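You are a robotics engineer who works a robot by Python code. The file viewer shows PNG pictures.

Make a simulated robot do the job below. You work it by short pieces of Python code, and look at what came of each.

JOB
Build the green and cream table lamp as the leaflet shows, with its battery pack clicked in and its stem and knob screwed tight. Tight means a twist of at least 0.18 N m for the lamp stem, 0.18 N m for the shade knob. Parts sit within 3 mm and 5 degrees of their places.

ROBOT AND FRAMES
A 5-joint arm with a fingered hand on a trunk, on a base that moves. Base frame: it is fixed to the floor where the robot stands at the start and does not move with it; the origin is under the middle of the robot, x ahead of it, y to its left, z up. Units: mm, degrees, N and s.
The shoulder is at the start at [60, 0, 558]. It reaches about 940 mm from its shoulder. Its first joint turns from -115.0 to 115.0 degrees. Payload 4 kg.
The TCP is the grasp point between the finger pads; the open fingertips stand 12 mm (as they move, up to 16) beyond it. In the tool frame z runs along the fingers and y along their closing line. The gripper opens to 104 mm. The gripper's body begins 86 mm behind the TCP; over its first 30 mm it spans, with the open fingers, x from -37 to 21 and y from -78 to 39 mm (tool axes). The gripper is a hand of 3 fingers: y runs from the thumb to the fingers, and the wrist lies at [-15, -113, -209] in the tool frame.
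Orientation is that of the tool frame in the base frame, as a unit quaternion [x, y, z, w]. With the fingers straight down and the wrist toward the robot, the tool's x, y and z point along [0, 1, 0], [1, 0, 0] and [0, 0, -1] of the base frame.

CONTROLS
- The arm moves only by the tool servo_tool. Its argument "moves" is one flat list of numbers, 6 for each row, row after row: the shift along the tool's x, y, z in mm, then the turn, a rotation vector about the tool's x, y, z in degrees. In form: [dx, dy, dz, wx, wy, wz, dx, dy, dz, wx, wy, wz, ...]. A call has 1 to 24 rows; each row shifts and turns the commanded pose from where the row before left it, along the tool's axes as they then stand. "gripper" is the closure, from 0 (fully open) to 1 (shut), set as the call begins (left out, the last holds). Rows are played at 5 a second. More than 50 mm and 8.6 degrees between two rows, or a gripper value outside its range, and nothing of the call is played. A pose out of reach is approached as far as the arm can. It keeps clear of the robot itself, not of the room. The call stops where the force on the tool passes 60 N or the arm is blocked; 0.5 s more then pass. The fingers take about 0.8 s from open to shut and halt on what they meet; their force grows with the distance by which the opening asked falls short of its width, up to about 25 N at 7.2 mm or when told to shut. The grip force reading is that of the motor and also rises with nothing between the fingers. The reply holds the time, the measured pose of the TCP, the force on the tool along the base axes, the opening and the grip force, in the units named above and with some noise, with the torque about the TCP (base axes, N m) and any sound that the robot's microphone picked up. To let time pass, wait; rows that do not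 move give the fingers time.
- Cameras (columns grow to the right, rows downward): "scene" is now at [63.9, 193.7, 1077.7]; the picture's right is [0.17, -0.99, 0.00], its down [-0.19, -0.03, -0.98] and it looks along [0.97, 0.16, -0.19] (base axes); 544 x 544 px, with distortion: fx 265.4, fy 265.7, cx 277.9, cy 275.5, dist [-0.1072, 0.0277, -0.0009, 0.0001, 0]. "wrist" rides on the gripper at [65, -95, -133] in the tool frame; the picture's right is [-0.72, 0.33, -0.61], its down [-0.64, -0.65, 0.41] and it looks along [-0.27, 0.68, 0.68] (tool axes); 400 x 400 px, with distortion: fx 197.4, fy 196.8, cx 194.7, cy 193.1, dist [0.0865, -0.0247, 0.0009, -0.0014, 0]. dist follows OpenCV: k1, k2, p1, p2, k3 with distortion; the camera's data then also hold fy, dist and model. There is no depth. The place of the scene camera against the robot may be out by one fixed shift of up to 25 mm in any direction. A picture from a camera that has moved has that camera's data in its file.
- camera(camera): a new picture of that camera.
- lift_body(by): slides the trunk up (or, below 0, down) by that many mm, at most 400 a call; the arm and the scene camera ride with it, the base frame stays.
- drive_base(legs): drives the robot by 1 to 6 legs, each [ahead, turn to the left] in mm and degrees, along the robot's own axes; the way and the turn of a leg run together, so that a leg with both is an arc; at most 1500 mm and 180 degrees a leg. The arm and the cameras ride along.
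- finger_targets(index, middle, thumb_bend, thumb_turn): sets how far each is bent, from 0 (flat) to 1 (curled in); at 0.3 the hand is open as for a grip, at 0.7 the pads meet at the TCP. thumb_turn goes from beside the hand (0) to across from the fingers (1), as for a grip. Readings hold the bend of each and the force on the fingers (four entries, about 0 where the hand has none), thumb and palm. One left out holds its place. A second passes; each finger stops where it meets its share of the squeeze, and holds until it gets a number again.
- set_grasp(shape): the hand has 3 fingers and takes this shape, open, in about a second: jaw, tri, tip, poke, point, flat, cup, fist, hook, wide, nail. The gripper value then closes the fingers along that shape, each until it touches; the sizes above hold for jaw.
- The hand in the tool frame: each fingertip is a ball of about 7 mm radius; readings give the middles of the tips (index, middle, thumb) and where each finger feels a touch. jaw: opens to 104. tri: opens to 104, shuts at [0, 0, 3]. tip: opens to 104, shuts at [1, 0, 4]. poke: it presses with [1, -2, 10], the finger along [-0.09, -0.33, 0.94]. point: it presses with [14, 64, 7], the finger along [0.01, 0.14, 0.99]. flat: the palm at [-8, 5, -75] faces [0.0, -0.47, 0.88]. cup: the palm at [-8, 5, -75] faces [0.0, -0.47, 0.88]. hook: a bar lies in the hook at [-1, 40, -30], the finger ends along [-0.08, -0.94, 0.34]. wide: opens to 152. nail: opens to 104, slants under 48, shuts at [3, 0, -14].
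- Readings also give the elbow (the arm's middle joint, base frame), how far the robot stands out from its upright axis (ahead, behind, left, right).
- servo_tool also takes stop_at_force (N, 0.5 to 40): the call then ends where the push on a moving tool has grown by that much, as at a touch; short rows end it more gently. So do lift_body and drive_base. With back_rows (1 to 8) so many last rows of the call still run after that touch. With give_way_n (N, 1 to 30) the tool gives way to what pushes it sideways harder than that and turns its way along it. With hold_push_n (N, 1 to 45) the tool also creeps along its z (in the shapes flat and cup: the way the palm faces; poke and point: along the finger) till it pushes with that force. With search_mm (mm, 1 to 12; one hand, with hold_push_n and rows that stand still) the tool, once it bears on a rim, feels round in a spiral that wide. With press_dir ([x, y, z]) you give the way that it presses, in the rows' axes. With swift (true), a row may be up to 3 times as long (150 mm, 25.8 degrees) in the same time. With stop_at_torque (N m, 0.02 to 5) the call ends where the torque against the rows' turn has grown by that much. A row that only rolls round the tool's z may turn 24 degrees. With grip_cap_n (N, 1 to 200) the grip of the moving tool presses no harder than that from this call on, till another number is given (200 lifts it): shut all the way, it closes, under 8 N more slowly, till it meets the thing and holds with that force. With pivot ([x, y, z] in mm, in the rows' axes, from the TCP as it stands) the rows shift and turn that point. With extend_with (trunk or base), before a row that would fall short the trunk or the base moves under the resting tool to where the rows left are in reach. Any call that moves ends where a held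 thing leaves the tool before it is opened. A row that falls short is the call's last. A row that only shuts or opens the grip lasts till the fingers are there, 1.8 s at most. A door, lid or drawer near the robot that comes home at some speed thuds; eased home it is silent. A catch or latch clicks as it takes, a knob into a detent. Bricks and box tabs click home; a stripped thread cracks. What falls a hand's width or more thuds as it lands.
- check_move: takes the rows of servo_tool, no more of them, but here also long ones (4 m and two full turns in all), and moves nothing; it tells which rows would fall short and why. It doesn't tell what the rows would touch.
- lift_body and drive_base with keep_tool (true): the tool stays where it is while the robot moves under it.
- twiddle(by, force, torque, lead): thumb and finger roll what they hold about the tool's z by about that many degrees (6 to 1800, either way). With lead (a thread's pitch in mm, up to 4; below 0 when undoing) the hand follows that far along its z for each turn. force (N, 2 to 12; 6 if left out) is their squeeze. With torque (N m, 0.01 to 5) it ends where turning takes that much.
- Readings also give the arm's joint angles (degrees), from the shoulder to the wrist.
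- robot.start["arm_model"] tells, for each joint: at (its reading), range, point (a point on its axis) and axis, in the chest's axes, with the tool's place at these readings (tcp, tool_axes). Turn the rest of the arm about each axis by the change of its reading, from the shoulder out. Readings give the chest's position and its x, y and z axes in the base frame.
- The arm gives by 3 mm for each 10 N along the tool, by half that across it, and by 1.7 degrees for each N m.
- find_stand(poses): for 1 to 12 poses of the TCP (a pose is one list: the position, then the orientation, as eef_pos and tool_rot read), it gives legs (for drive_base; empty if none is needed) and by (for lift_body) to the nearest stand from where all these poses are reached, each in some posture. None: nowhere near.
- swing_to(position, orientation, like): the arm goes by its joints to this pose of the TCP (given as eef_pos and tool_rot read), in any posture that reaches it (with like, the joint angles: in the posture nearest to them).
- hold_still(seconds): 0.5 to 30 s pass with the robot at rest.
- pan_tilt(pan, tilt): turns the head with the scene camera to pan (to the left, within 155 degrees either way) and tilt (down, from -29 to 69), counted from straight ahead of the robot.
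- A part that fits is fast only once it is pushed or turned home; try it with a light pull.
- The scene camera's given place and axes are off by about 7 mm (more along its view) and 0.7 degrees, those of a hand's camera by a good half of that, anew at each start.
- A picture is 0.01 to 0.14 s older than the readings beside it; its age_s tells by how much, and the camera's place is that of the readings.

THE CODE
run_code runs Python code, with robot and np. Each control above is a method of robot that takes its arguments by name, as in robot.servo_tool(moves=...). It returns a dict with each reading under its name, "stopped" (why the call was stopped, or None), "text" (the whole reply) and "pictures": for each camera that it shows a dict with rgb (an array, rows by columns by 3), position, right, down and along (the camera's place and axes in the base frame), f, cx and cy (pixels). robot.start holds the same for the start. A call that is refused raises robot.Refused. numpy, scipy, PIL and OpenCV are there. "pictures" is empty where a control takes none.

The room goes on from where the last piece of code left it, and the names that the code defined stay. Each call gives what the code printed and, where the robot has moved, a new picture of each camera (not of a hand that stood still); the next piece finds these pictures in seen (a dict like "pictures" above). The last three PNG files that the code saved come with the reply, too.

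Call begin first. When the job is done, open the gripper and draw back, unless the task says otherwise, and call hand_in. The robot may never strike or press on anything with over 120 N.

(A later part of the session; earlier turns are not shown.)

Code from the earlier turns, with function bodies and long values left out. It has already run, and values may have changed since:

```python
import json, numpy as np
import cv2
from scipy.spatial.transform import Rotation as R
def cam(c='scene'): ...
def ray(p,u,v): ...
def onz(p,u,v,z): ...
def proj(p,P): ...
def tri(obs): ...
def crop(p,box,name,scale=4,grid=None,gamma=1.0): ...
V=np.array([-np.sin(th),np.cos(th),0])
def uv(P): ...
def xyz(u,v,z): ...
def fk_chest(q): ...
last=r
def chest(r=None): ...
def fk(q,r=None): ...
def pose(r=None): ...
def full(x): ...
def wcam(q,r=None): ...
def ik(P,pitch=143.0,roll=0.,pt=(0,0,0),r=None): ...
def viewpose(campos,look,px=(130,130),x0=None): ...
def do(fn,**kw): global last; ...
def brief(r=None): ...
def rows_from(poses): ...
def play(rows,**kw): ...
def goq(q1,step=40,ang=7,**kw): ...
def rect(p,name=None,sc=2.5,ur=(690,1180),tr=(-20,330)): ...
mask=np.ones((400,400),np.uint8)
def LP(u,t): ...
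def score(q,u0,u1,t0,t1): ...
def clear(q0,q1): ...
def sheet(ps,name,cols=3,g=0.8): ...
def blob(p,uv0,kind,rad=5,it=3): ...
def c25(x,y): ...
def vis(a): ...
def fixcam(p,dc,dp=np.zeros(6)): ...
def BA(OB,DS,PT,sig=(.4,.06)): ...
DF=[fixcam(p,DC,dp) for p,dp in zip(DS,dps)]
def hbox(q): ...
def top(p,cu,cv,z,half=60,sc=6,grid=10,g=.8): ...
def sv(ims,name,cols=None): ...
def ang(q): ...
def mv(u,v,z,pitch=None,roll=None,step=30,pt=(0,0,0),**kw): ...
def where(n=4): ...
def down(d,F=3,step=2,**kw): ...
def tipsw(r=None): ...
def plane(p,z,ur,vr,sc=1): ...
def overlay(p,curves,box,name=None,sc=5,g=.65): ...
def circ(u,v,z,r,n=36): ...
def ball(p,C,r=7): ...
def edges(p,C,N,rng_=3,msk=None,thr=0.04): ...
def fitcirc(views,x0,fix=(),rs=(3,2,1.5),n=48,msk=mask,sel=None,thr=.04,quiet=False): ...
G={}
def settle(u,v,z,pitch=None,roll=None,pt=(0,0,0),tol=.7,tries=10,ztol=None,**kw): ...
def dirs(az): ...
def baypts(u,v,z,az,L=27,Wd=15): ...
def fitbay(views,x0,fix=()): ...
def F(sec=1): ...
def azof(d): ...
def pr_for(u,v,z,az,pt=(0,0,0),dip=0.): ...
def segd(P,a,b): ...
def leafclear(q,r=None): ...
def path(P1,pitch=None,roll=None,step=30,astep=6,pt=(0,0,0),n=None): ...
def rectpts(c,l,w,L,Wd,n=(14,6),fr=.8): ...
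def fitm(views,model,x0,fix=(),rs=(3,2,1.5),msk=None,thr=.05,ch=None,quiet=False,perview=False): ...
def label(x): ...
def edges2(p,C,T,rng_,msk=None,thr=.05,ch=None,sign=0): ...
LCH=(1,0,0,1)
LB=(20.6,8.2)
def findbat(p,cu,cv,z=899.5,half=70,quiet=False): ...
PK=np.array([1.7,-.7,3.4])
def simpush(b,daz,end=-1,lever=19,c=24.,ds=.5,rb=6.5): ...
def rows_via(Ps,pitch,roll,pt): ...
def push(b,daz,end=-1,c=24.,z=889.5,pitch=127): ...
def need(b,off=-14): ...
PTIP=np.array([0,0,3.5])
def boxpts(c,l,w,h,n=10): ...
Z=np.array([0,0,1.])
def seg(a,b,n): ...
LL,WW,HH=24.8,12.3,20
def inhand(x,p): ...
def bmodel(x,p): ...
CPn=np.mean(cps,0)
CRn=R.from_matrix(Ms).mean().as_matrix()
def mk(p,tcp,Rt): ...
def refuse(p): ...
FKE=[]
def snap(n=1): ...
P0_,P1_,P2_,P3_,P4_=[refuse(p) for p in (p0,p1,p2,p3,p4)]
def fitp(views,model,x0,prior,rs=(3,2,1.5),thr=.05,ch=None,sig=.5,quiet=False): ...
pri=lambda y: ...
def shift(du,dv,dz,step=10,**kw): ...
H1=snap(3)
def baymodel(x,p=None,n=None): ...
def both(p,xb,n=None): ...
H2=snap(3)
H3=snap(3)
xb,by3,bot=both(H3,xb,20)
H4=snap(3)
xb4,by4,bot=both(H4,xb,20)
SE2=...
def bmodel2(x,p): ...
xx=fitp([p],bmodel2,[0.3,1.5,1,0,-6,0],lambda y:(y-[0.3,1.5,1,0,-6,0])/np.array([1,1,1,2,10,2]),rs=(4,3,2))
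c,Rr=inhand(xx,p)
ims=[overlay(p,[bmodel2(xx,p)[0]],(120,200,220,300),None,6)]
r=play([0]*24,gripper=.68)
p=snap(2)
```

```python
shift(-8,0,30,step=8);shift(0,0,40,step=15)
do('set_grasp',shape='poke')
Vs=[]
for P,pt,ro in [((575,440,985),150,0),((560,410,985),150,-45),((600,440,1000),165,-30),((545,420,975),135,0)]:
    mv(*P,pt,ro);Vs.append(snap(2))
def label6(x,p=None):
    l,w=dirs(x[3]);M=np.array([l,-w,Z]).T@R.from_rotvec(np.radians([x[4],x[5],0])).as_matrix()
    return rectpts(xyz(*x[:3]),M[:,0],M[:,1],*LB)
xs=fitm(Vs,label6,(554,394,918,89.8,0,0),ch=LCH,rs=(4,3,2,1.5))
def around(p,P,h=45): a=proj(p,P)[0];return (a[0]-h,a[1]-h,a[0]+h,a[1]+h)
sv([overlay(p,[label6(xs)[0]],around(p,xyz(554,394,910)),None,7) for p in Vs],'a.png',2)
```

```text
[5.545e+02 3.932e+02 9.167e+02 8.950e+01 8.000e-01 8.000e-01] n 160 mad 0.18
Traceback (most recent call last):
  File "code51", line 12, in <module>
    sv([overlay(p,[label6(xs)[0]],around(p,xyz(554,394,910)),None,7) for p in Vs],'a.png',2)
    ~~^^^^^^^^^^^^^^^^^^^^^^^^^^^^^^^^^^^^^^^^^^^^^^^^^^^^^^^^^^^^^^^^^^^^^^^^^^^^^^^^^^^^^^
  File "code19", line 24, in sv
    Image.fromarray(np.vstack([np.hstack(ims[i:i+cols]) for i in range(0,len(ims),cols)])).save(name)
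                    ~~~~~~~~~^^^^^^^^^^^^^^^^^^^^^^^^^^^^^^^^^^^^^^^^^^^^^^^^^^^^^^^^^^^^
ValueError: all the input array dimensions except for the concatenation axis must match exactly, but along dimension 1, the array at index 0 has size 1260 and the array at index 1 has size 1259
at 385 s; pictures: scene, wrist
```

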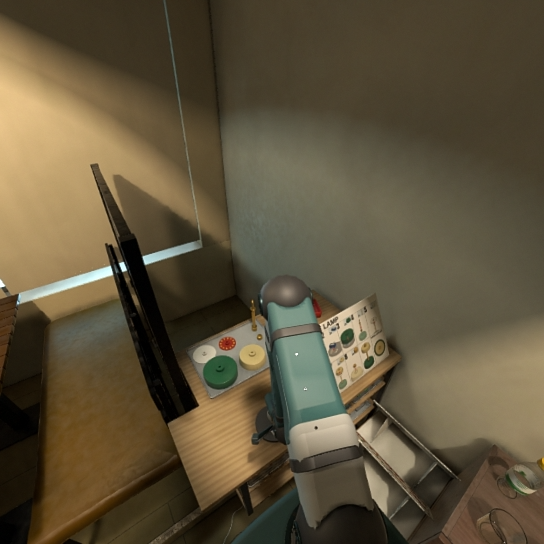

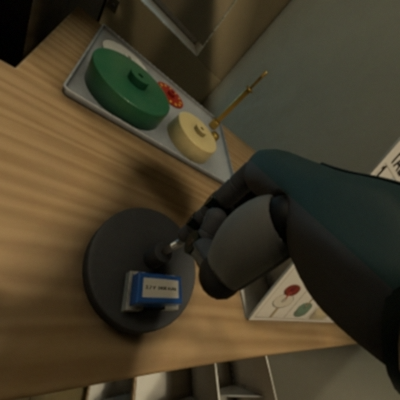

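```python
def around(p,P,h=45): a=np.round(proj(p,P)[0]);return (a[0]-h,a[1]-h,a[0]+h,a[1]+h)
sv([overlay(p,[label6(xs)[0]],around(p,xyz(554,394,910)),None,6) for p in Vs],'a.png',2)
KEYS=set(last.keys())|{'touch','mean force',"joints allow a turn about the tool's z of"}
_do=do
def do(fn,**kw):
    r=_do(fn,**kw)
    ex={k:r[k] for k in r if k not in KEYS}
    if ex: print('   >>',fn,ex)
    return r
mv(554.5,393.3,940,130,0,pt=PK,step=15);mv(554.5,393.3,929,130,0,pt=PK,step=5,stop_at_force=3)
r=shift(0,0,-10,step=1,stop_at_force=3);F();print(np.round(tipsw()[0],1))
for i in range(10):
    r=shift(0,0,-1.2,step=1.2);t=r['text'];r=F(.6)
    if 'click' in t or 'click' in r['text']: print(t);break
    if r['mean force'][2]>26 if 'mean force' in r else r['wrist_force'][2]>26: break
print(np.round(tipsw()[0],1))
```

```text
>> servo_tool {'heard': 'snap', 'stopped in row 8': "the force on the tool changed by as much as was asked; the commanded pose now lies on the row's line, as far along as the tool got"}
STOPPED stopped in row 8: the force on the tool changed by as much as was asked; the commanded pose now lies on the row's line, as far along as the tool got
  uvz [556.9 392.8 926.6] Fuv [0.5 0.2 1.1] Tuv [-0.01 -0.02  0.01] ff [0.6, 0.1, 0.0, 0.1, 0.1, 0.1] w 0.0
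[555.9 394.5 923.2]
  uvz [555.3 392.3 927.4] Fuv [ 0.4 -0.7  4.8] Tuv [0.03 0.01 0.02] ff [5.2, 0.0, 0.1, 0.0, 0.1, 0.1] w 0.0
  uvz [555.6 392.3 925.9] Fuv [ 0.8 -1.1  4.9] Tuv [ 0.02 -0.01 -0.01] ff [3.5, 0.0, 0.1, 0.0, 0.0, 0.1] w 0.0
  uvz [554.3 392.2 927.6] Fuv [ 0.4 -2.1  9.4] Tuv [0.04 0.06 0.  ] ff [10.1, 0.1, 0.0, 0.1, 0.0, 0.0] w 0.0
  uvz [555.1 391.2 927.3] Fuv [ 0.4 -3.2 12.3] Tuv [0.05 0.05 0.01] ff [12.4, 0.0, 0.1, 0.0, 0.0, 0.0] w 0.0
  uvz [554.8 390.8 927.3] Fuv [ 0.5 -3.2 14.2] Tuv [0.11 0.01 0.  ] ff [14.2, 0.0, 0.0, 0.0, 0.0, 0.1] w 0.0
  uvz [553.7 390.9 926.6] Fuv [ 1.  -3.9 19.6] Tuv [0.1  0.01 0.  ] ff [18.4, 0.0, 0.1, 0.1, 0.0, 0.0] w 0.0
  uvz [554.5 390.8 926.6] Fuv [ 1.1 -4.  20. ] Tuv [ 0.14 -0.01  0.02] ff [19.9, 0.0, 0.1, 0.1, 0.0, 0.1] w 0.0
  uvz [554.5 392.  927.1] Fuv [ 1.4 -4.1 26.5] Tuv [ 0.11  0.03 -0.01] ff [26.2, 0.0, 0.0, 0.0, 0.0, 0.1] w 0.0
[554.1 395.  924.5]
at 399 s; pictures: scene, wrist, a.png
```

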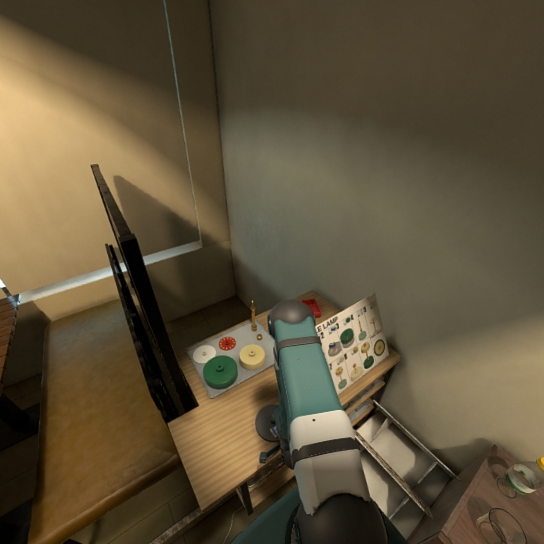

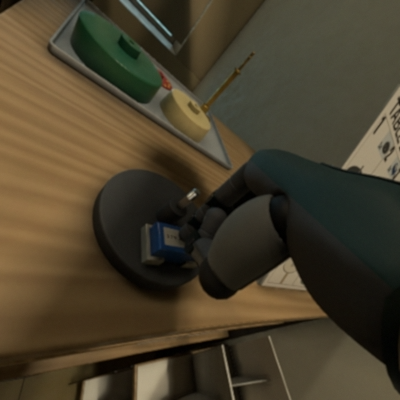

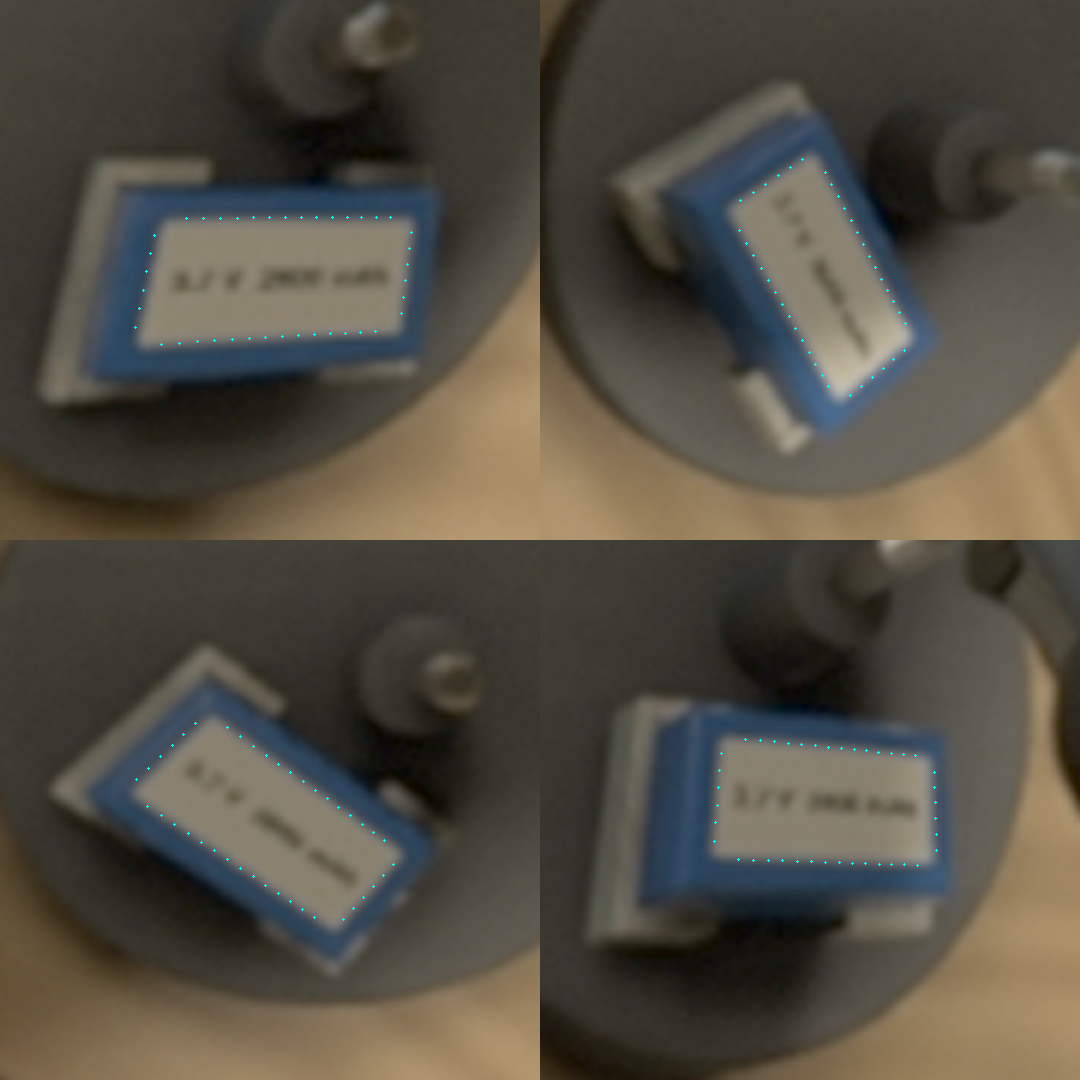

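```python
shift(0,0,20,step=7);mv(540,393.5,975,139.6,-27.5,pt=PTIP)
do('set_grasp',shape='tip');play([0]*18,gripper=.7)
mv(538,393.3,935,139.6,-27.5,pt=PTIP,step=15);mv(538,393.3,913,139.6,-27.5,pt=PTIP,step=5,stop_at_force=3);brief();print(np.round(tipsw(),1))
play([0]*30,gripper=1,grip_cap_n=10);F()
for i in range(3):
    shift(0,0,1,step=1);r=F()
    if r['mean force'][2]<-2.5: break
p=snap(2);ims=[overlay(p,[],(120,200,220,300),None,6)]
shift(0,0,-(i+1),step=1);F()
play([0]*24,gripper=.7);shift(-8,0,30,step=8);shift(0,0,35,step=15);do('set_grasp',shape='poke')
Vs=[]
for P,pt,ro in [((560,410,985),150,-45),((600,440,1000),165,-30),((575,440,985),150,0)]:
    mv(*P,pt,ro);Vs.append(snap(2))
xs=fitm(Vs,label6,(554,394,916,89.8,0,0),ch=LCH,rs=(4,3,2,1.5));print(list(np.round(xs,1)))
sv(ims+[overlay(p,[label6(xs)[0]],around(p,xyz(554,394,910),50),None,6) for p in Vs],'a.png',2)
```

```text
t 407.6 stop None uvz [535.9 392.8 915.3] q [21.0, 70.1, 0.0, 132.1, 0.0, -62.3, -27.6] F [0.1, -0.7, -0.1] T [0.01, -0.03, -0.01] w 32.3 g 0.0 chestz 1382.0 {}
[[537.4 415.5 911.1]
 [530.9 388.7 962. ]
 [536.3 368.8 912.8]]
  uvz [535.9 393.  915.4] Fuv [ 0.3 -0.   0.2] Tuv [ 0.01 -0.    0.02] ff [8.5, 0.0, 0.0, 0.0, 8.4, 0.0] w 21.0
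  uvz [535.8 393.1 915.6] Fuv [ 0.6 -0.1 -1.4] Tuv [ 0.05 -0.02  0.04] ff [8.2, 0.0, 0.1, 0.0, 8.6, 0.1] w 20.9
   >> servo_tool {'heard': 'pop'}
  uvz [536.6 392.3 917.1] Fuv [ 0.3  0.5 -0.8] Tuv [ 0.02  0.01 -0.01] ff [8.4, 0.0, 0.0, 0.0, 8.4, 0.1] w 21.0
  uvz [536.  393.  917.4] Fuv [ 0.1  0.2 -0.6] Tuv [-0.    0.01 -0.02] ff [8.4, 0.0, 0.0, 0.1, 8.4, 0.1] w 21.0
  uvz [536.6 392.9 915.6] Fuv [ 0.2  0.2 -0.2] Tuv [ 0.    0.   -0.01] ff [8.6, 0.0, 0.1, 0.1, 8.5, 0.1] w 21.0
[555.  393.5 916.3  89.2   1.6   1.6] n 120 mad 0.21
[np.float64(555.0), np.float64(393.5), np.float64(916.3), np.float64(89.2), np.float64(1.6), np.float64(1.6)]
at 430 s; pictures: scene, wrist, a.png
```

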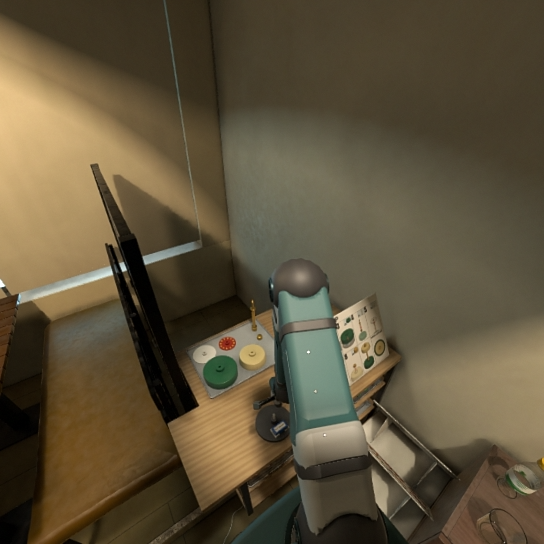

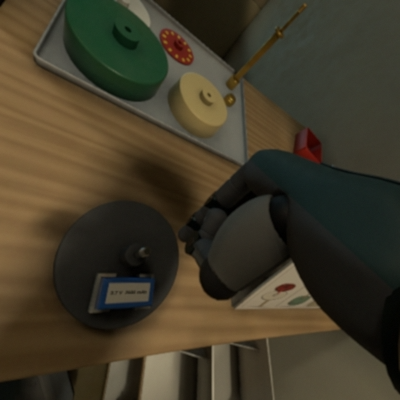

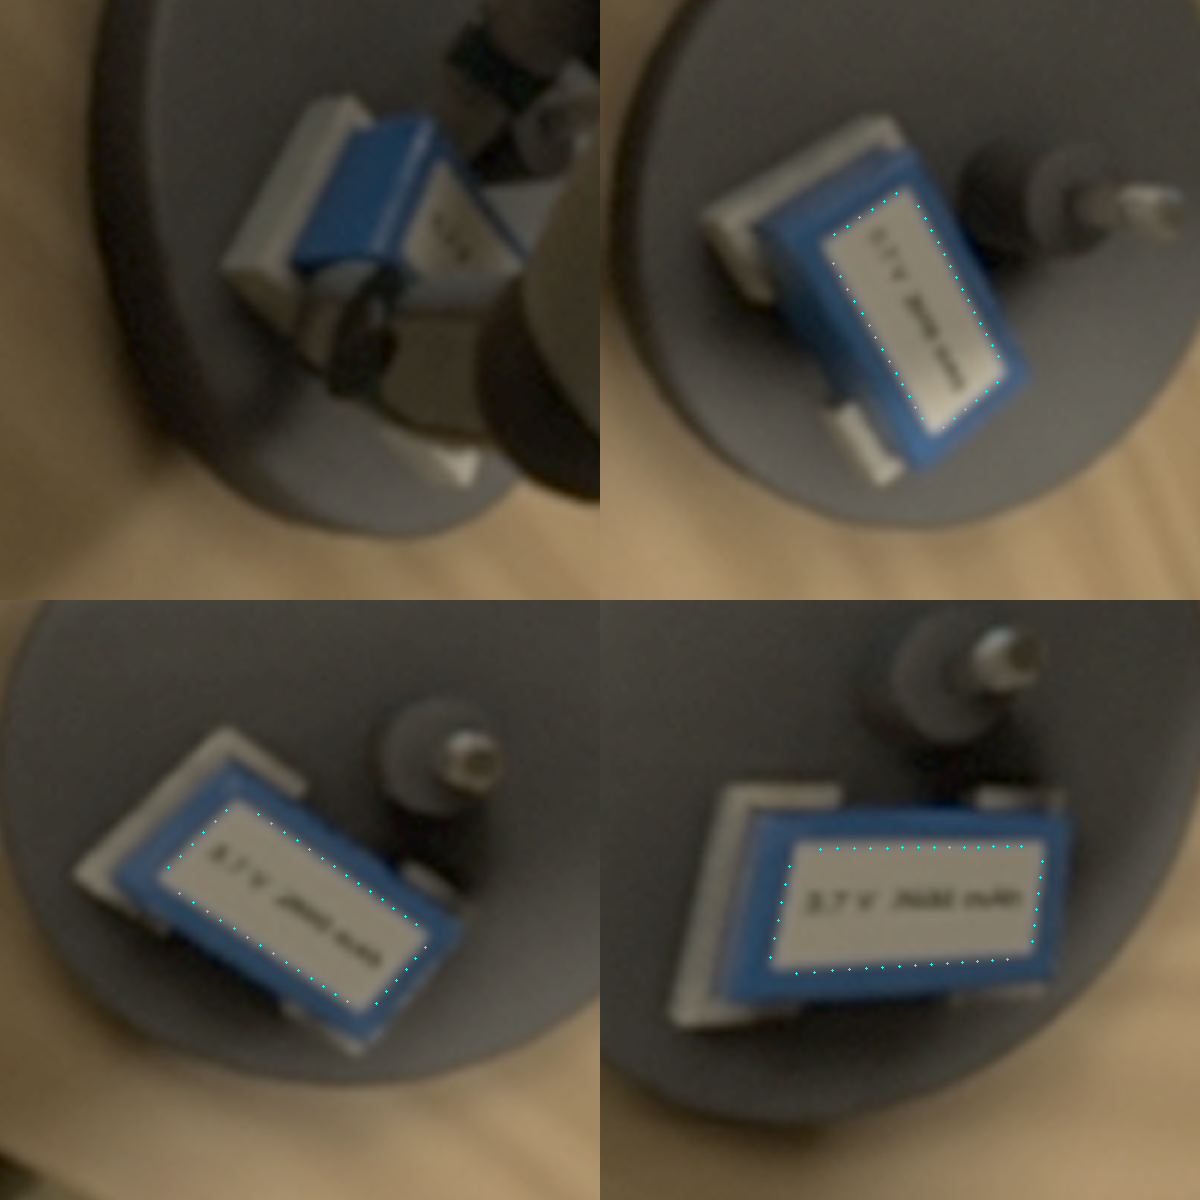

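```python
mv(554.5,393.3,945,130,0,pt=PK,step=15);mv(554.5,393.3,929,130,0,pt=PK,step=5,stop_at_force=3)
r=shift(0,0,-12,step=1,stop_at_force=6);F();print(np.round(tipsw()[0],1))
shift(0,0,-4,step=1);F();shift(0,0,4,step=1);F(.5)
shift(0,0,20,step=4);shift(0,0,30,step=10)
Vs=[]
for P,pt,ro in [((560,410,985),150,-45),((600,440,1000),165,-30),((575,440,985),150,0),((554,428,985),143,0)]:
    mv(*P,pt,ro);Vs.append(snap(2))
xs=fitm(Vs,label6,(554,394,916,89.8,0,0),ch=LCH,rs=(4,3,2,1.5),quiet=True);print(np.round(xs,1).tolist())
sv([overlay(p,[label6(xs)[0]],around(p,xyz(554,405,910),50),None,6) for p in Vs],'a.png',2)
```

```text
>> servo_tool {'heard': 'snap', 'stopped in row 8': "the force on the tool changed by as much as was asked; the commanded pose now lies on the row's line, as far along as the tool got"}
STOPPED stopped in row 8: the force on the tool changed by as much as was asked; the commanded pose now lies on the row's line, as far along as the tool got
  uvz [554.9 392.2 927.8] Fuv [0.3 0.4 1. ] Tuv [ 0.04  0.03 -0.01] ff [0.9, 0.0, 0.0, 0.0, 0.0, 0.1] w 0.1
[553.7 394.5 925.4]
  uvz [554.8 392.2 927.5] Fuv [ 1.4 -0.9 11.6] Tuv [0.1  0.01 0.01] ff [11.5, 0.1, 0.1, 0.1, 0.0, 0.0] w 0.1
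  uvz [554.1 390.5 928. ] Fuv [ 0.2 -0.3  1.6] Tuv [ 0.04 -0.    0.  ] ff [2.5, 0.0, 0.1, 0.0, 0.0, 0.1] w 0.1
[554.7, 393.6, 918.5, 89.1, 0.8, 2.7]
at 452 s; pictures: scene, wrist, a.png
```

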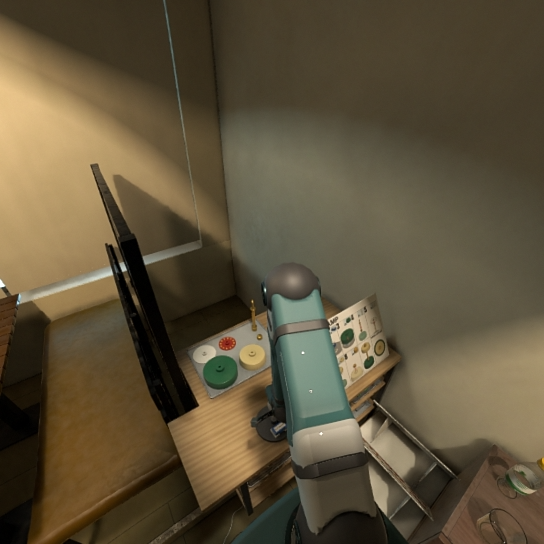

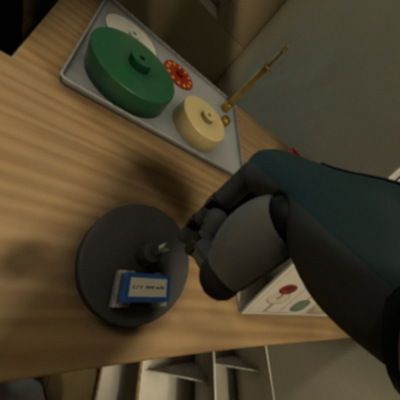

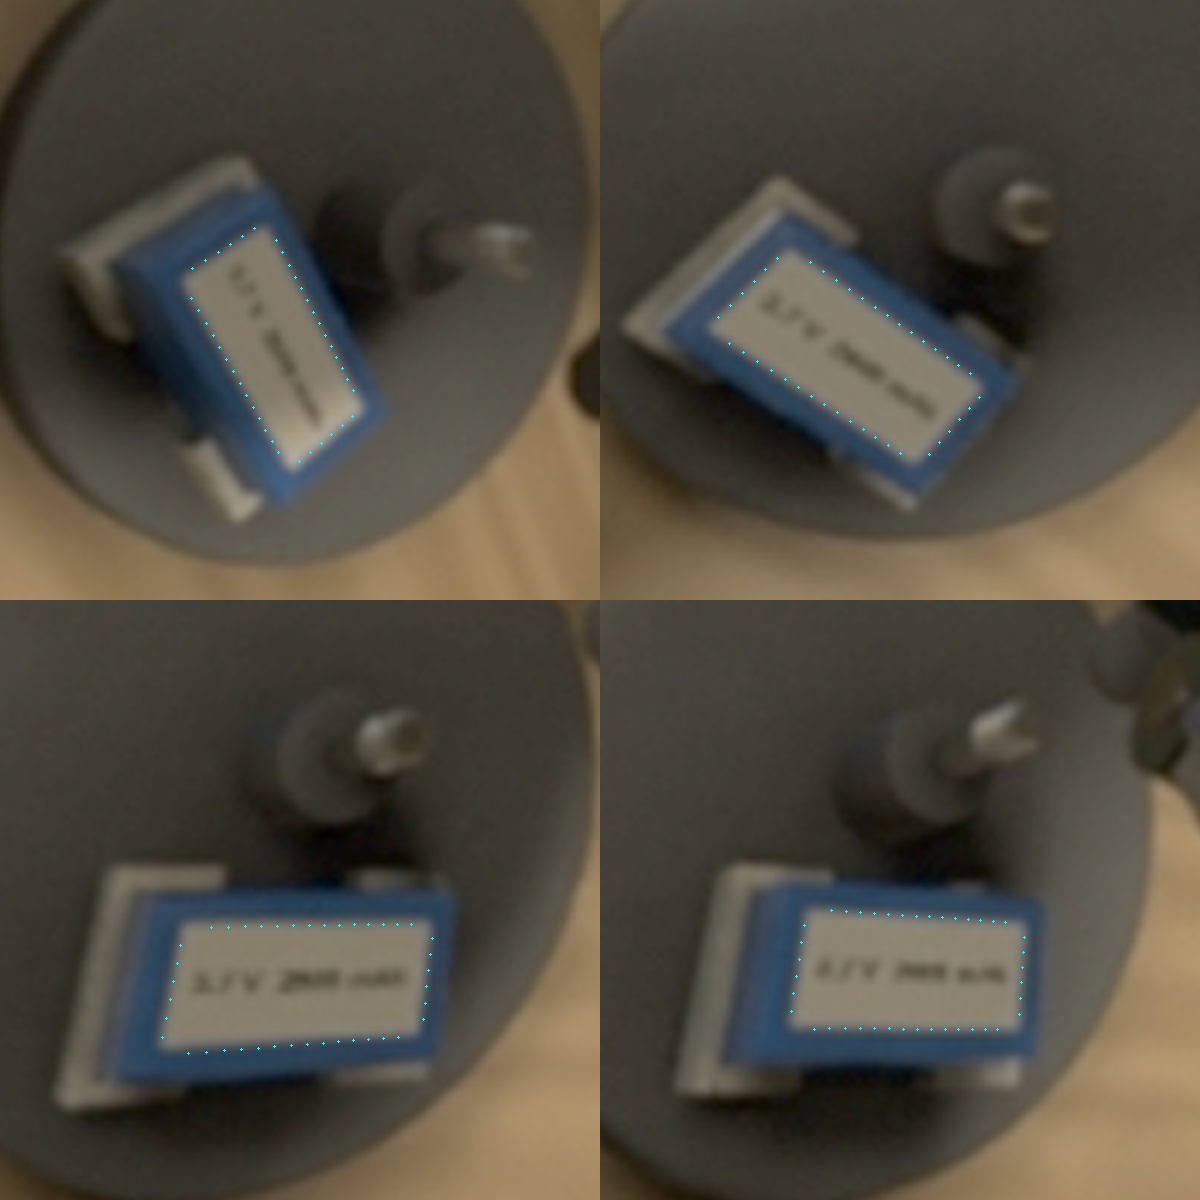

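```python
def cylsil(C,ax,r0,h,r1,p,n=48,part='both'):
    """outline of a cone frustum: bottom centre C, axis ax, radii r0 (bottom), r1 (top)"""
    ax=ax/np.linalg.norm(ax);e1=np.cross(V,ax);e1/=np.linalg.norm(e1);e2=np.cross(ax,e1);P=[];T=[]
    for t in np.linspace(0,2*np.pi,n,endpoint=False):
        d=np.cos(t)*e1+np.sin(t)*e2;tg=np.cross(ax,d);nrm=d*h+ax*(r0-r1);nrm/=np.linalg.norm(nrm)
        face=(p['position']-(C+r0*d))@nrm>0
        if face: P.append(C+r0*d)
        else: P.append(C+h*ax+r1*d)
        T.append(tg)
    return np.array(P),np.array(T)
def basemodel(x,p): return cylsil(xyz(x[0],x[1],880),Z,x[3],x[2]-880,x[3],p)
bviews=[refuse(p) for p in Vs[:0]]+Vs+[H1,H2,H3,P4_]
xbase=fitm(bviews,basemodel,(554.2,428.2,896,66),msk=mask,perview=True)
for p in bviews: fitm([p],basemodel,xbase,fix=(2,3),msk=mask,perview=True)
fitcirc(Vs,(554.2,428.2,917,10.7),thr=.02,rs=(2,1.5),msk=None)
print(np.round(np.array([(t1-t2,t3-(t1+t2)/2) for t1,t2,t3,_,_ in FKE]).std(0),2),np.round(np.array([(t1-t2,t3-(t1+t2)/2) for t1,t2,t3,_,_ in FKE]).mean(0),2))
do('set_grasp',shape='tri');play([0]*12,gripper=.45)
mv(520,560,1010,143,0);mv(495.3,720.4,990,143,0);brief();G1=snap(2)
mv(495.3,720.4,955,143,0,step=12);G2=snap(2)
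def greenmodel(x,p): return cylsil(xyz(x[0],x[1],884),Z,x[3],x[2]-884,x[4],p)
xg=fitm([DF[i] for i in(0,3,5,6,7,8,9)]+[G1,G2],greenmodel,(495.3,720.4,920.5,69.5,69),msk=mask,perview=True)
for p in (G1,G2): fitm([p],greenmodel,xg,fix=(2,3,4),msk=mask,perview=True)
sv([overlay(p,[greenmodel(xg,p)[0],circ(*G['ghub'])],(40,130,260,380),None,3.5) for p in (G1,G2)],'a.png')
```

```text
[555.2 428.  894.9  65.3] n 248 mad 0.37
[555.6 428.  894.9  65.3] n 47 mad 0.16
[553.9 427.2 894.9  65.3] n 46 mad 0.31
[554.  428.1 894.9  65.3] n 37 mad 0.22
[554.9 427.9 894.9  65.3] n 31 mad 0.12
[555.9 428.1 894.9  65.3] n 24 mad 0.16
[555.4 428.3 894.9  65.3] n 23 mad 0.18
[556.2 428.3 894.9  65.3] n 20 mad 0.22
[554.8 428.8 894.9  65.3] n 37 mad 0.24
[554.  427.4 920.9  10.8] n 159 mad 0.24
[[0.8  0.88 0.89]
 [0.65 0.48 0.63]] [[-0.11 -0.22 -0.18]
 [ 0.5   0.07 -0.12]]
t 458.2 stop None uvz [496.4 719.8 989.3] q [8.9, 67.2, 0.0, 80.6, 0.0, -4.9, 0.1] F [-0.7, 1.2, 0.5] T [0.02, 0.03, -0.03] w 57.6 g 0.2 chestz 1382.4 {}
[495.3 720.2 920.3  69.6  69.1] n 329 mad 0.23
[495.4 720.  920.3  69.6  69.1] n 31 mad 0.41
[495.  719.8 920.3  69.6  69.1] n 27 mad 0.19
at 460 s; pictures: scene, wrist, a.png
```

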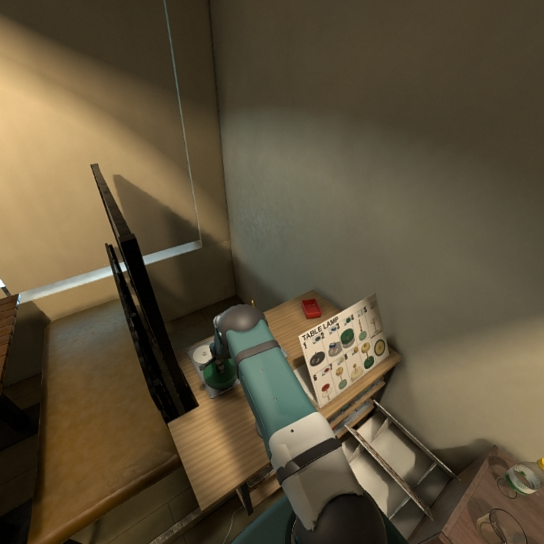

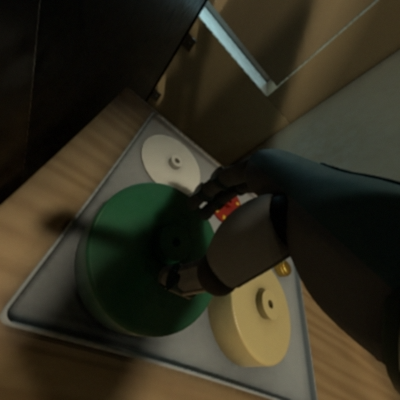

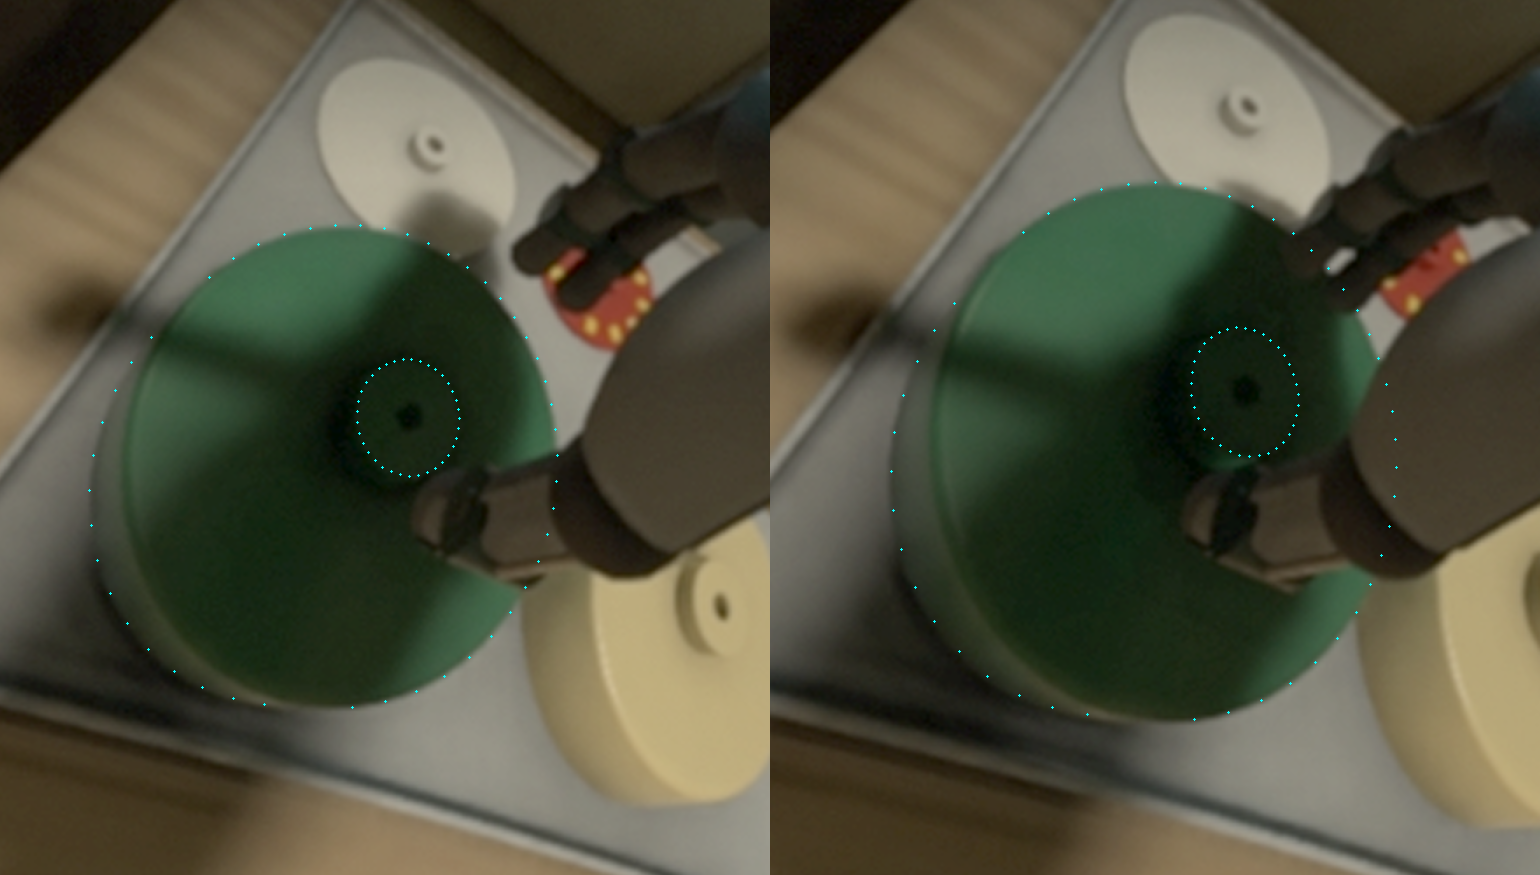

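```python
def rawpose(r): return np.array(r['eef_pos']),R.from_quat(r['tool_rot']).as_matrix()
FB=np.array([0.4,0.05,-0.1])
def pose(r=None):
    r=r or last;t1,R1=rawpose(r);t3,R3,_=fk(r['joint angles'],r)
    return .35*t1+.65*(t3-FB),R.from_matrix([R1,R3]).mean().as_matrix()
def snap(n=1):
    r=do('hold_still',seconds=0.6);p=cam('wrist')
    if n>1: p['rgb']=np.mean([p['rgb']]+[cam('wrist')['rgb'] for _ in range(n-1)],0).round().astype(np.uint8)
    t1,R1=rawpose(r);R2=np.array([p['right'],p['down'],p['along']]).T@CRn.T;t3,R3,_=fk(r['joint angles'])
    Rt=R.from_matrix([R1,R2,R3]).mean().as_matrix();t2=np.array(p['position'])-Rt@CPn
    FKE.append((t1,t2,t3,np.degrees(R.from_matrix(R3@Rt.T).as_rotvec()),r['chest position']))
    q=mk(p,.27*(t1+t2)+.46*(t3-FB),Rt);q['q']=r['joint angles'];q['tips']=r['fingertips'];q['r']=r
    return q
print(np.round(np.array([e[3] for e in FKE]).mean(0),2),np.round(np.array([e[3] for e in FKE]).std(0),2))
BC=np.array([554.8,428.0])
mv(495.3,720.2,933,143,0,step=6,stop_at_force=3);print(settle(495.3,720.2,932.3,143,0,tol=.8,ztol=.7))
r=play([0]*30,gripper=1,grip_cap_n=18);brief();print(last['fingertips'],last['finger forces'],last.get('touch'))
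G3=snap(2)
shift(0,0,12,step=4);F();shift(0,0,55,step=12);G4=snap(3);F()
def heldmodel(x,p,z0,r0,h,r1):
    # x: tool x,y,z of the hub-top centre, tilts about tool x,y; z0 = hub top above the rim
    ax=p['Rt']@R.from_rotvec(np.radians([x[3],x[4],0])).as_matrix()@np.array([0,0,-1.])
    top_=p['tcp']+p['Rt']@x[:3]
    return top_,ax,cylsil(top_-z0*ax,ax,r0,h,r1,p)
def gheld(x,p):
    t,ax,(P,T)=heldmodel(x,p,52,69.6,36.3,69.1)
    a=proj(p,P);ok=np.array([mask2[int(np.clip(v,0,399)),int(np.clip(u,0,399))]>0 for u,v in proj(p,heldmodel(X0,p,52,69.6,36.3,69.1)[2][0])])
    return P,T
mask2=np.ones((400,400),np.uint8);cv2.fillPoly(mask2,[np.array([[175,220],[205,180],[255,140],[400,170],[400,400],[380,400],[285,270],[215,305],[160,280],[165,235]])],0)
X0=np.array([0,0,-3.7,0,0.])
for p in (G3,G4): xh=fitm([p],gheld,X0,msk=mask2,perview=True,rs=(5,3,2,1.5))
t,ax,_=heldmodel(xh,G4,52,69.6,36.3,69.1)
def ring(C,ax,r,n=36):
    e1=np.cross(V,ax);e1/=np.linalg.norm(e1);e2=np.cross(ax,e1);a=np.linspace(0,2*np.pi,n,endpoint=False)[:,None]
    return C+r*(np.cos(a)*e1+np.sin(a)*e2)
overlay(G4,[gheld(xh,G4)[0],ring(t,ax,16.8),ring(t,ax,4.4,12)],(40,130,260,380),'a.png',4.5);
```

```text
[ 0.03 -0.02  0.01] [0.05 0.04 0.05]
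   >> servo_tool {'stopped in row 4': "the force on the tool changed by as much as was asked; the commanded pose now lies on the row's line, as far along as the tool got"}
STOPPED stopped in row 4: the force on the tool changed by as much as was asked; the commanded pose now lies on the row's line, as far along as the tool got
[495.1 721.2 934.5]
t 469.3 stop None uvz [494.8 720.9 934.3] q [8.6, 76.0, 0.0, 73.5, 0.0, -6.6, 0.3] F [1.0, -1.3, 25.6] T [0.02, 0.21, -0.04] w 52.4 g 18.2 chestz 1381.9 {}
[[8.5, 32.9, 4.2], [-8.5, 31.1, 3.5], [-1.1, -36.7, 2.8]] [12.2, 0.0, 0.0, 0.0, 13.7, 0.1] [[12.6, 33.6, 12.3], None, [3.3, -40.3, 11.3]]
  uvz [492.9 718.  933.7] Fuv [-1.1  0.9  3.8] Tuv [0.11 0.04 0.02] ff [10.3, 7.5, 0.0, 0.0, 13.5, 0.1] w 28.4
  uvz [495.  716.8 986.6] Fuv [ 0.   0.2 -1.2] Tuv [-0.    0.02  0.03] ff [6.9, 8.4, 0.1, 0.0, 15.2, 0.1] w 25.4
[-1.6  0.9 -2.4 -0.7 -1.1] n 31 mad 0.09
[-2.1  1.  -0.6 -0.3 -0.1] n 30 mad 0.11
at 475 s; pictures: scene, wrist, a.png
```

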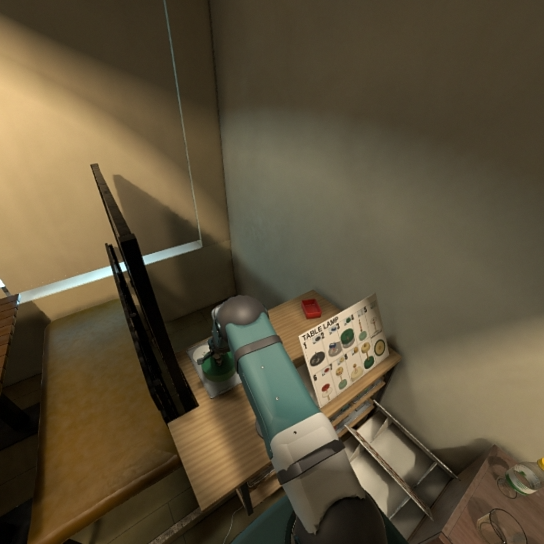

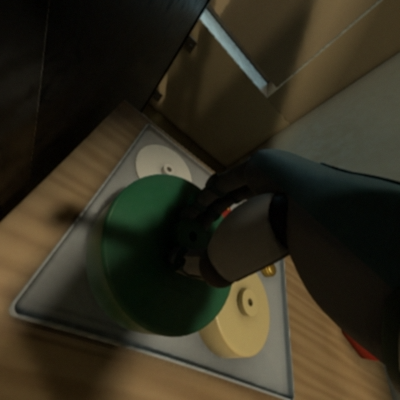

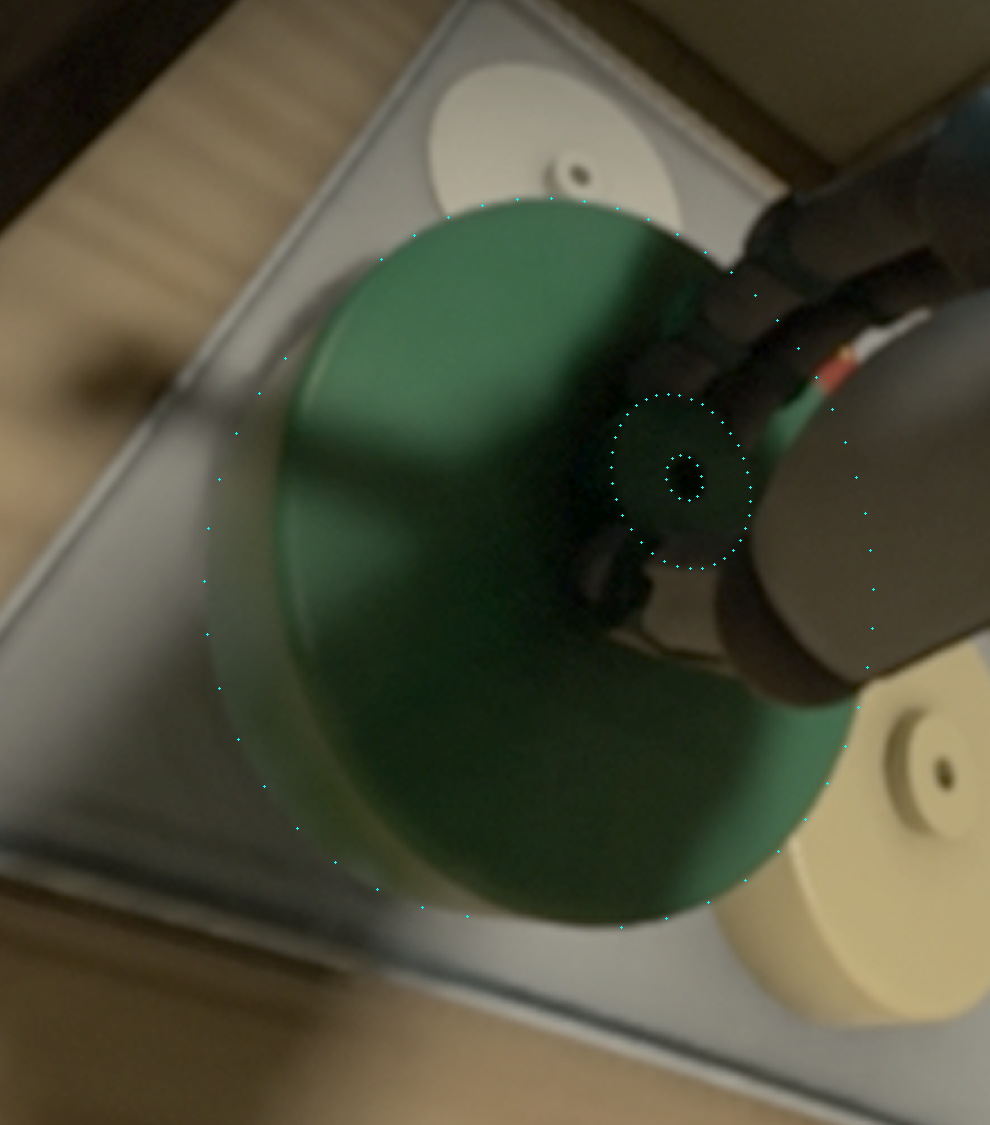

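```python
def settle(u,v,z,pitch=None,roll=None,pt=(0,0,0),tol=.7,tries=5,ztol=None):
    T=xyz(u,v,z);pt=np.array(pt,float)
    for i in range(tries):
        p,Rm=pose();e=T-(p+Rm@pt)
        if np.hypot(*e[:2])<tol and abs(e[2])<(ztol or tol*1.5): break
        rows=path(T,pitch,roll,pt=pt)
        if np.linalg.norm(e)<4: rows=rows*0.7
        r=play(rows,stop_at_force=3)
        if r['stopped'] or np.linalg.norm(r['wrist_force'])>4: print('touch!',r['wrist_force']);break
    p,Rm=pose();return np.round(uv(p+Rm@pt),1)
print(last['fingertips'],last.get('touch'))
shift(0,0,35,step=15);mv(540,520,1020,143,0,step=25);mv(*BC,1020,143,0,step=20);G5=snap(3);brief();print(last['fingertips'],last.get('touch'))
for p in (G4,G5):
    fitm([p],gheld,xh,msk=mask2,perview=True);xh2=fitm([p],gheld,[-1.5,.2,-1.7,0,0],fix=(2,),msk=mask2,perview=True)
t,ax,_=heldmodel(xh2,G5,52,69.6,36.3,69.1);print(uv(t),uv(ax))
overlay(G5,[gheld(xh2,G5)[0],ring(t,ax,16.8),ring(t,ax,4.4,12)],(40,130,260,380),'a.png',4.5);
```

```text
[[7.8, 16.1, 3.0], [-9.3, 19.8, 3.9], [0.5, -20.2, 2.0]] [[6.9, 12.4, 2.6], [-7.9, 14.8, 4.5], [-1.0, -15.1, 2.4]]
t 480.2 stop None uvz [ 554.7  429.6 1017.5] q [24.1, 47.5, 0.0, 137.5, 0.0, -41.9, 0.0] F [-1.1, 0.8, -0.5] T [0.04, 0.02, -0.01] w 25.5 g 18.1 chestz 1382.4 {}
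[[7.8, 16.1, 3.0], [-9.3, 19.8, 3.9], [0.5, -20.2, 2.0]] [[6.4, 13.3, 3.4], [-8.6, 15.2, 3.9], [-1.0, -15.0, 1.9]]
[-2.2  1.  -0.6 -0.3 -0.1] n 30 mad 0.11
[-3.   1.9 -1.7  1.6  1.8] n 29 mad 0.25
[-2.8  0.8 -0.4 -0.4  0.4] n 33 mad 0.11
[-3.1  1.7 -1.7  1.2  1.5] n 32 mad 0.33
[ 557.48431279  429.82947903 1019.72614627] [0.03307438 0.01093352 0.99939309]
at 480 s; pictures: scene, wrist, a.png
```

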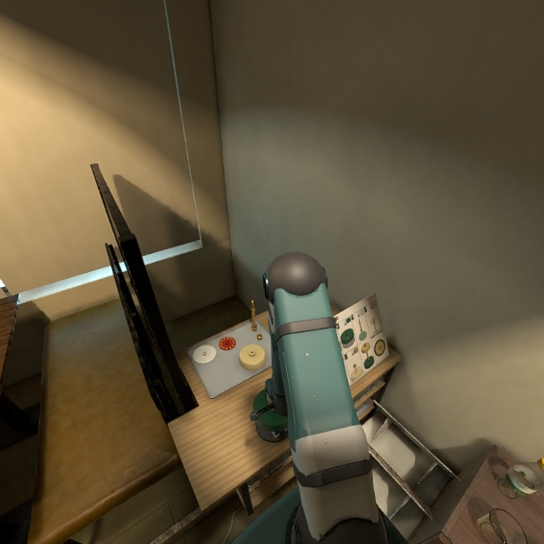

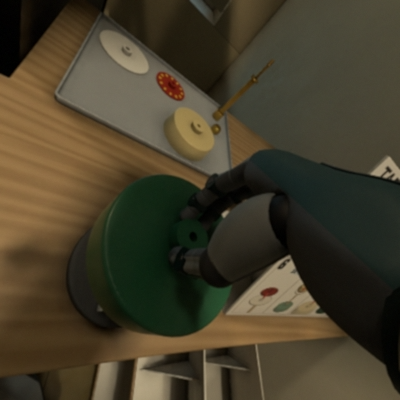

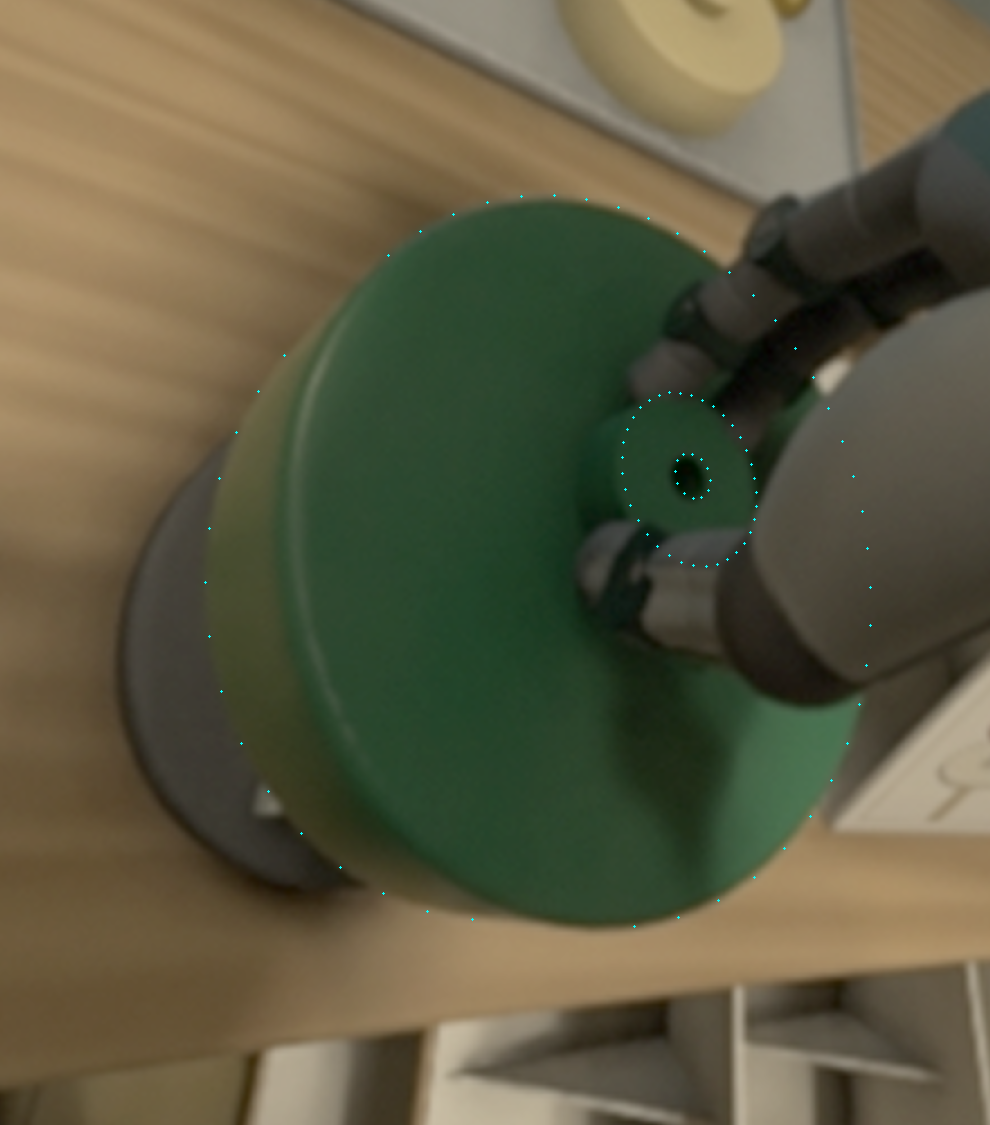

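```python
PG=np.array([-2.3,.7,-.7])
mv(*BC,985,143,0,pt=PG,step=10,stop_at_force=3);mv(*BC,970,143,0,pt=PG,step=5,stop_at_force=3);print(settle(*BC,970,143,0,pt=PG,tol=.5,ztol=2))
p=snap(2);print(uv(p['tcp']+p['Rt']@PG));fitm([p],gheld,xh,msk=mask2,perview=True)
r=shift(0,0,-14,step=1,stop_at_force=2.5);r=F();p=snap(2);print('hub top',np.round(uv(p['tcp']+p['Rt']@PG),1))
overlay(p,[],(40,130,260,380),'a.png',4);
```

```text
[555.3 428.3 969.7]
[555.84087538 428.49348339 969.71172608]
[-2.7  0.9 -1.3 -0.1  1.3] n 28 mad 0.14
  uvz [553.5 429.5 955.9] Fuv [-1.4 -2.1 -1. ] Tuv [-0.03  0.03  0.  ] ff [7.6, 9.0, 0.1, 0.1, 16.2, 0.0] w 24.1
hub top [555.4 429.3 956.8]
at 492 s; pictures: scene, wrist, a.png
```

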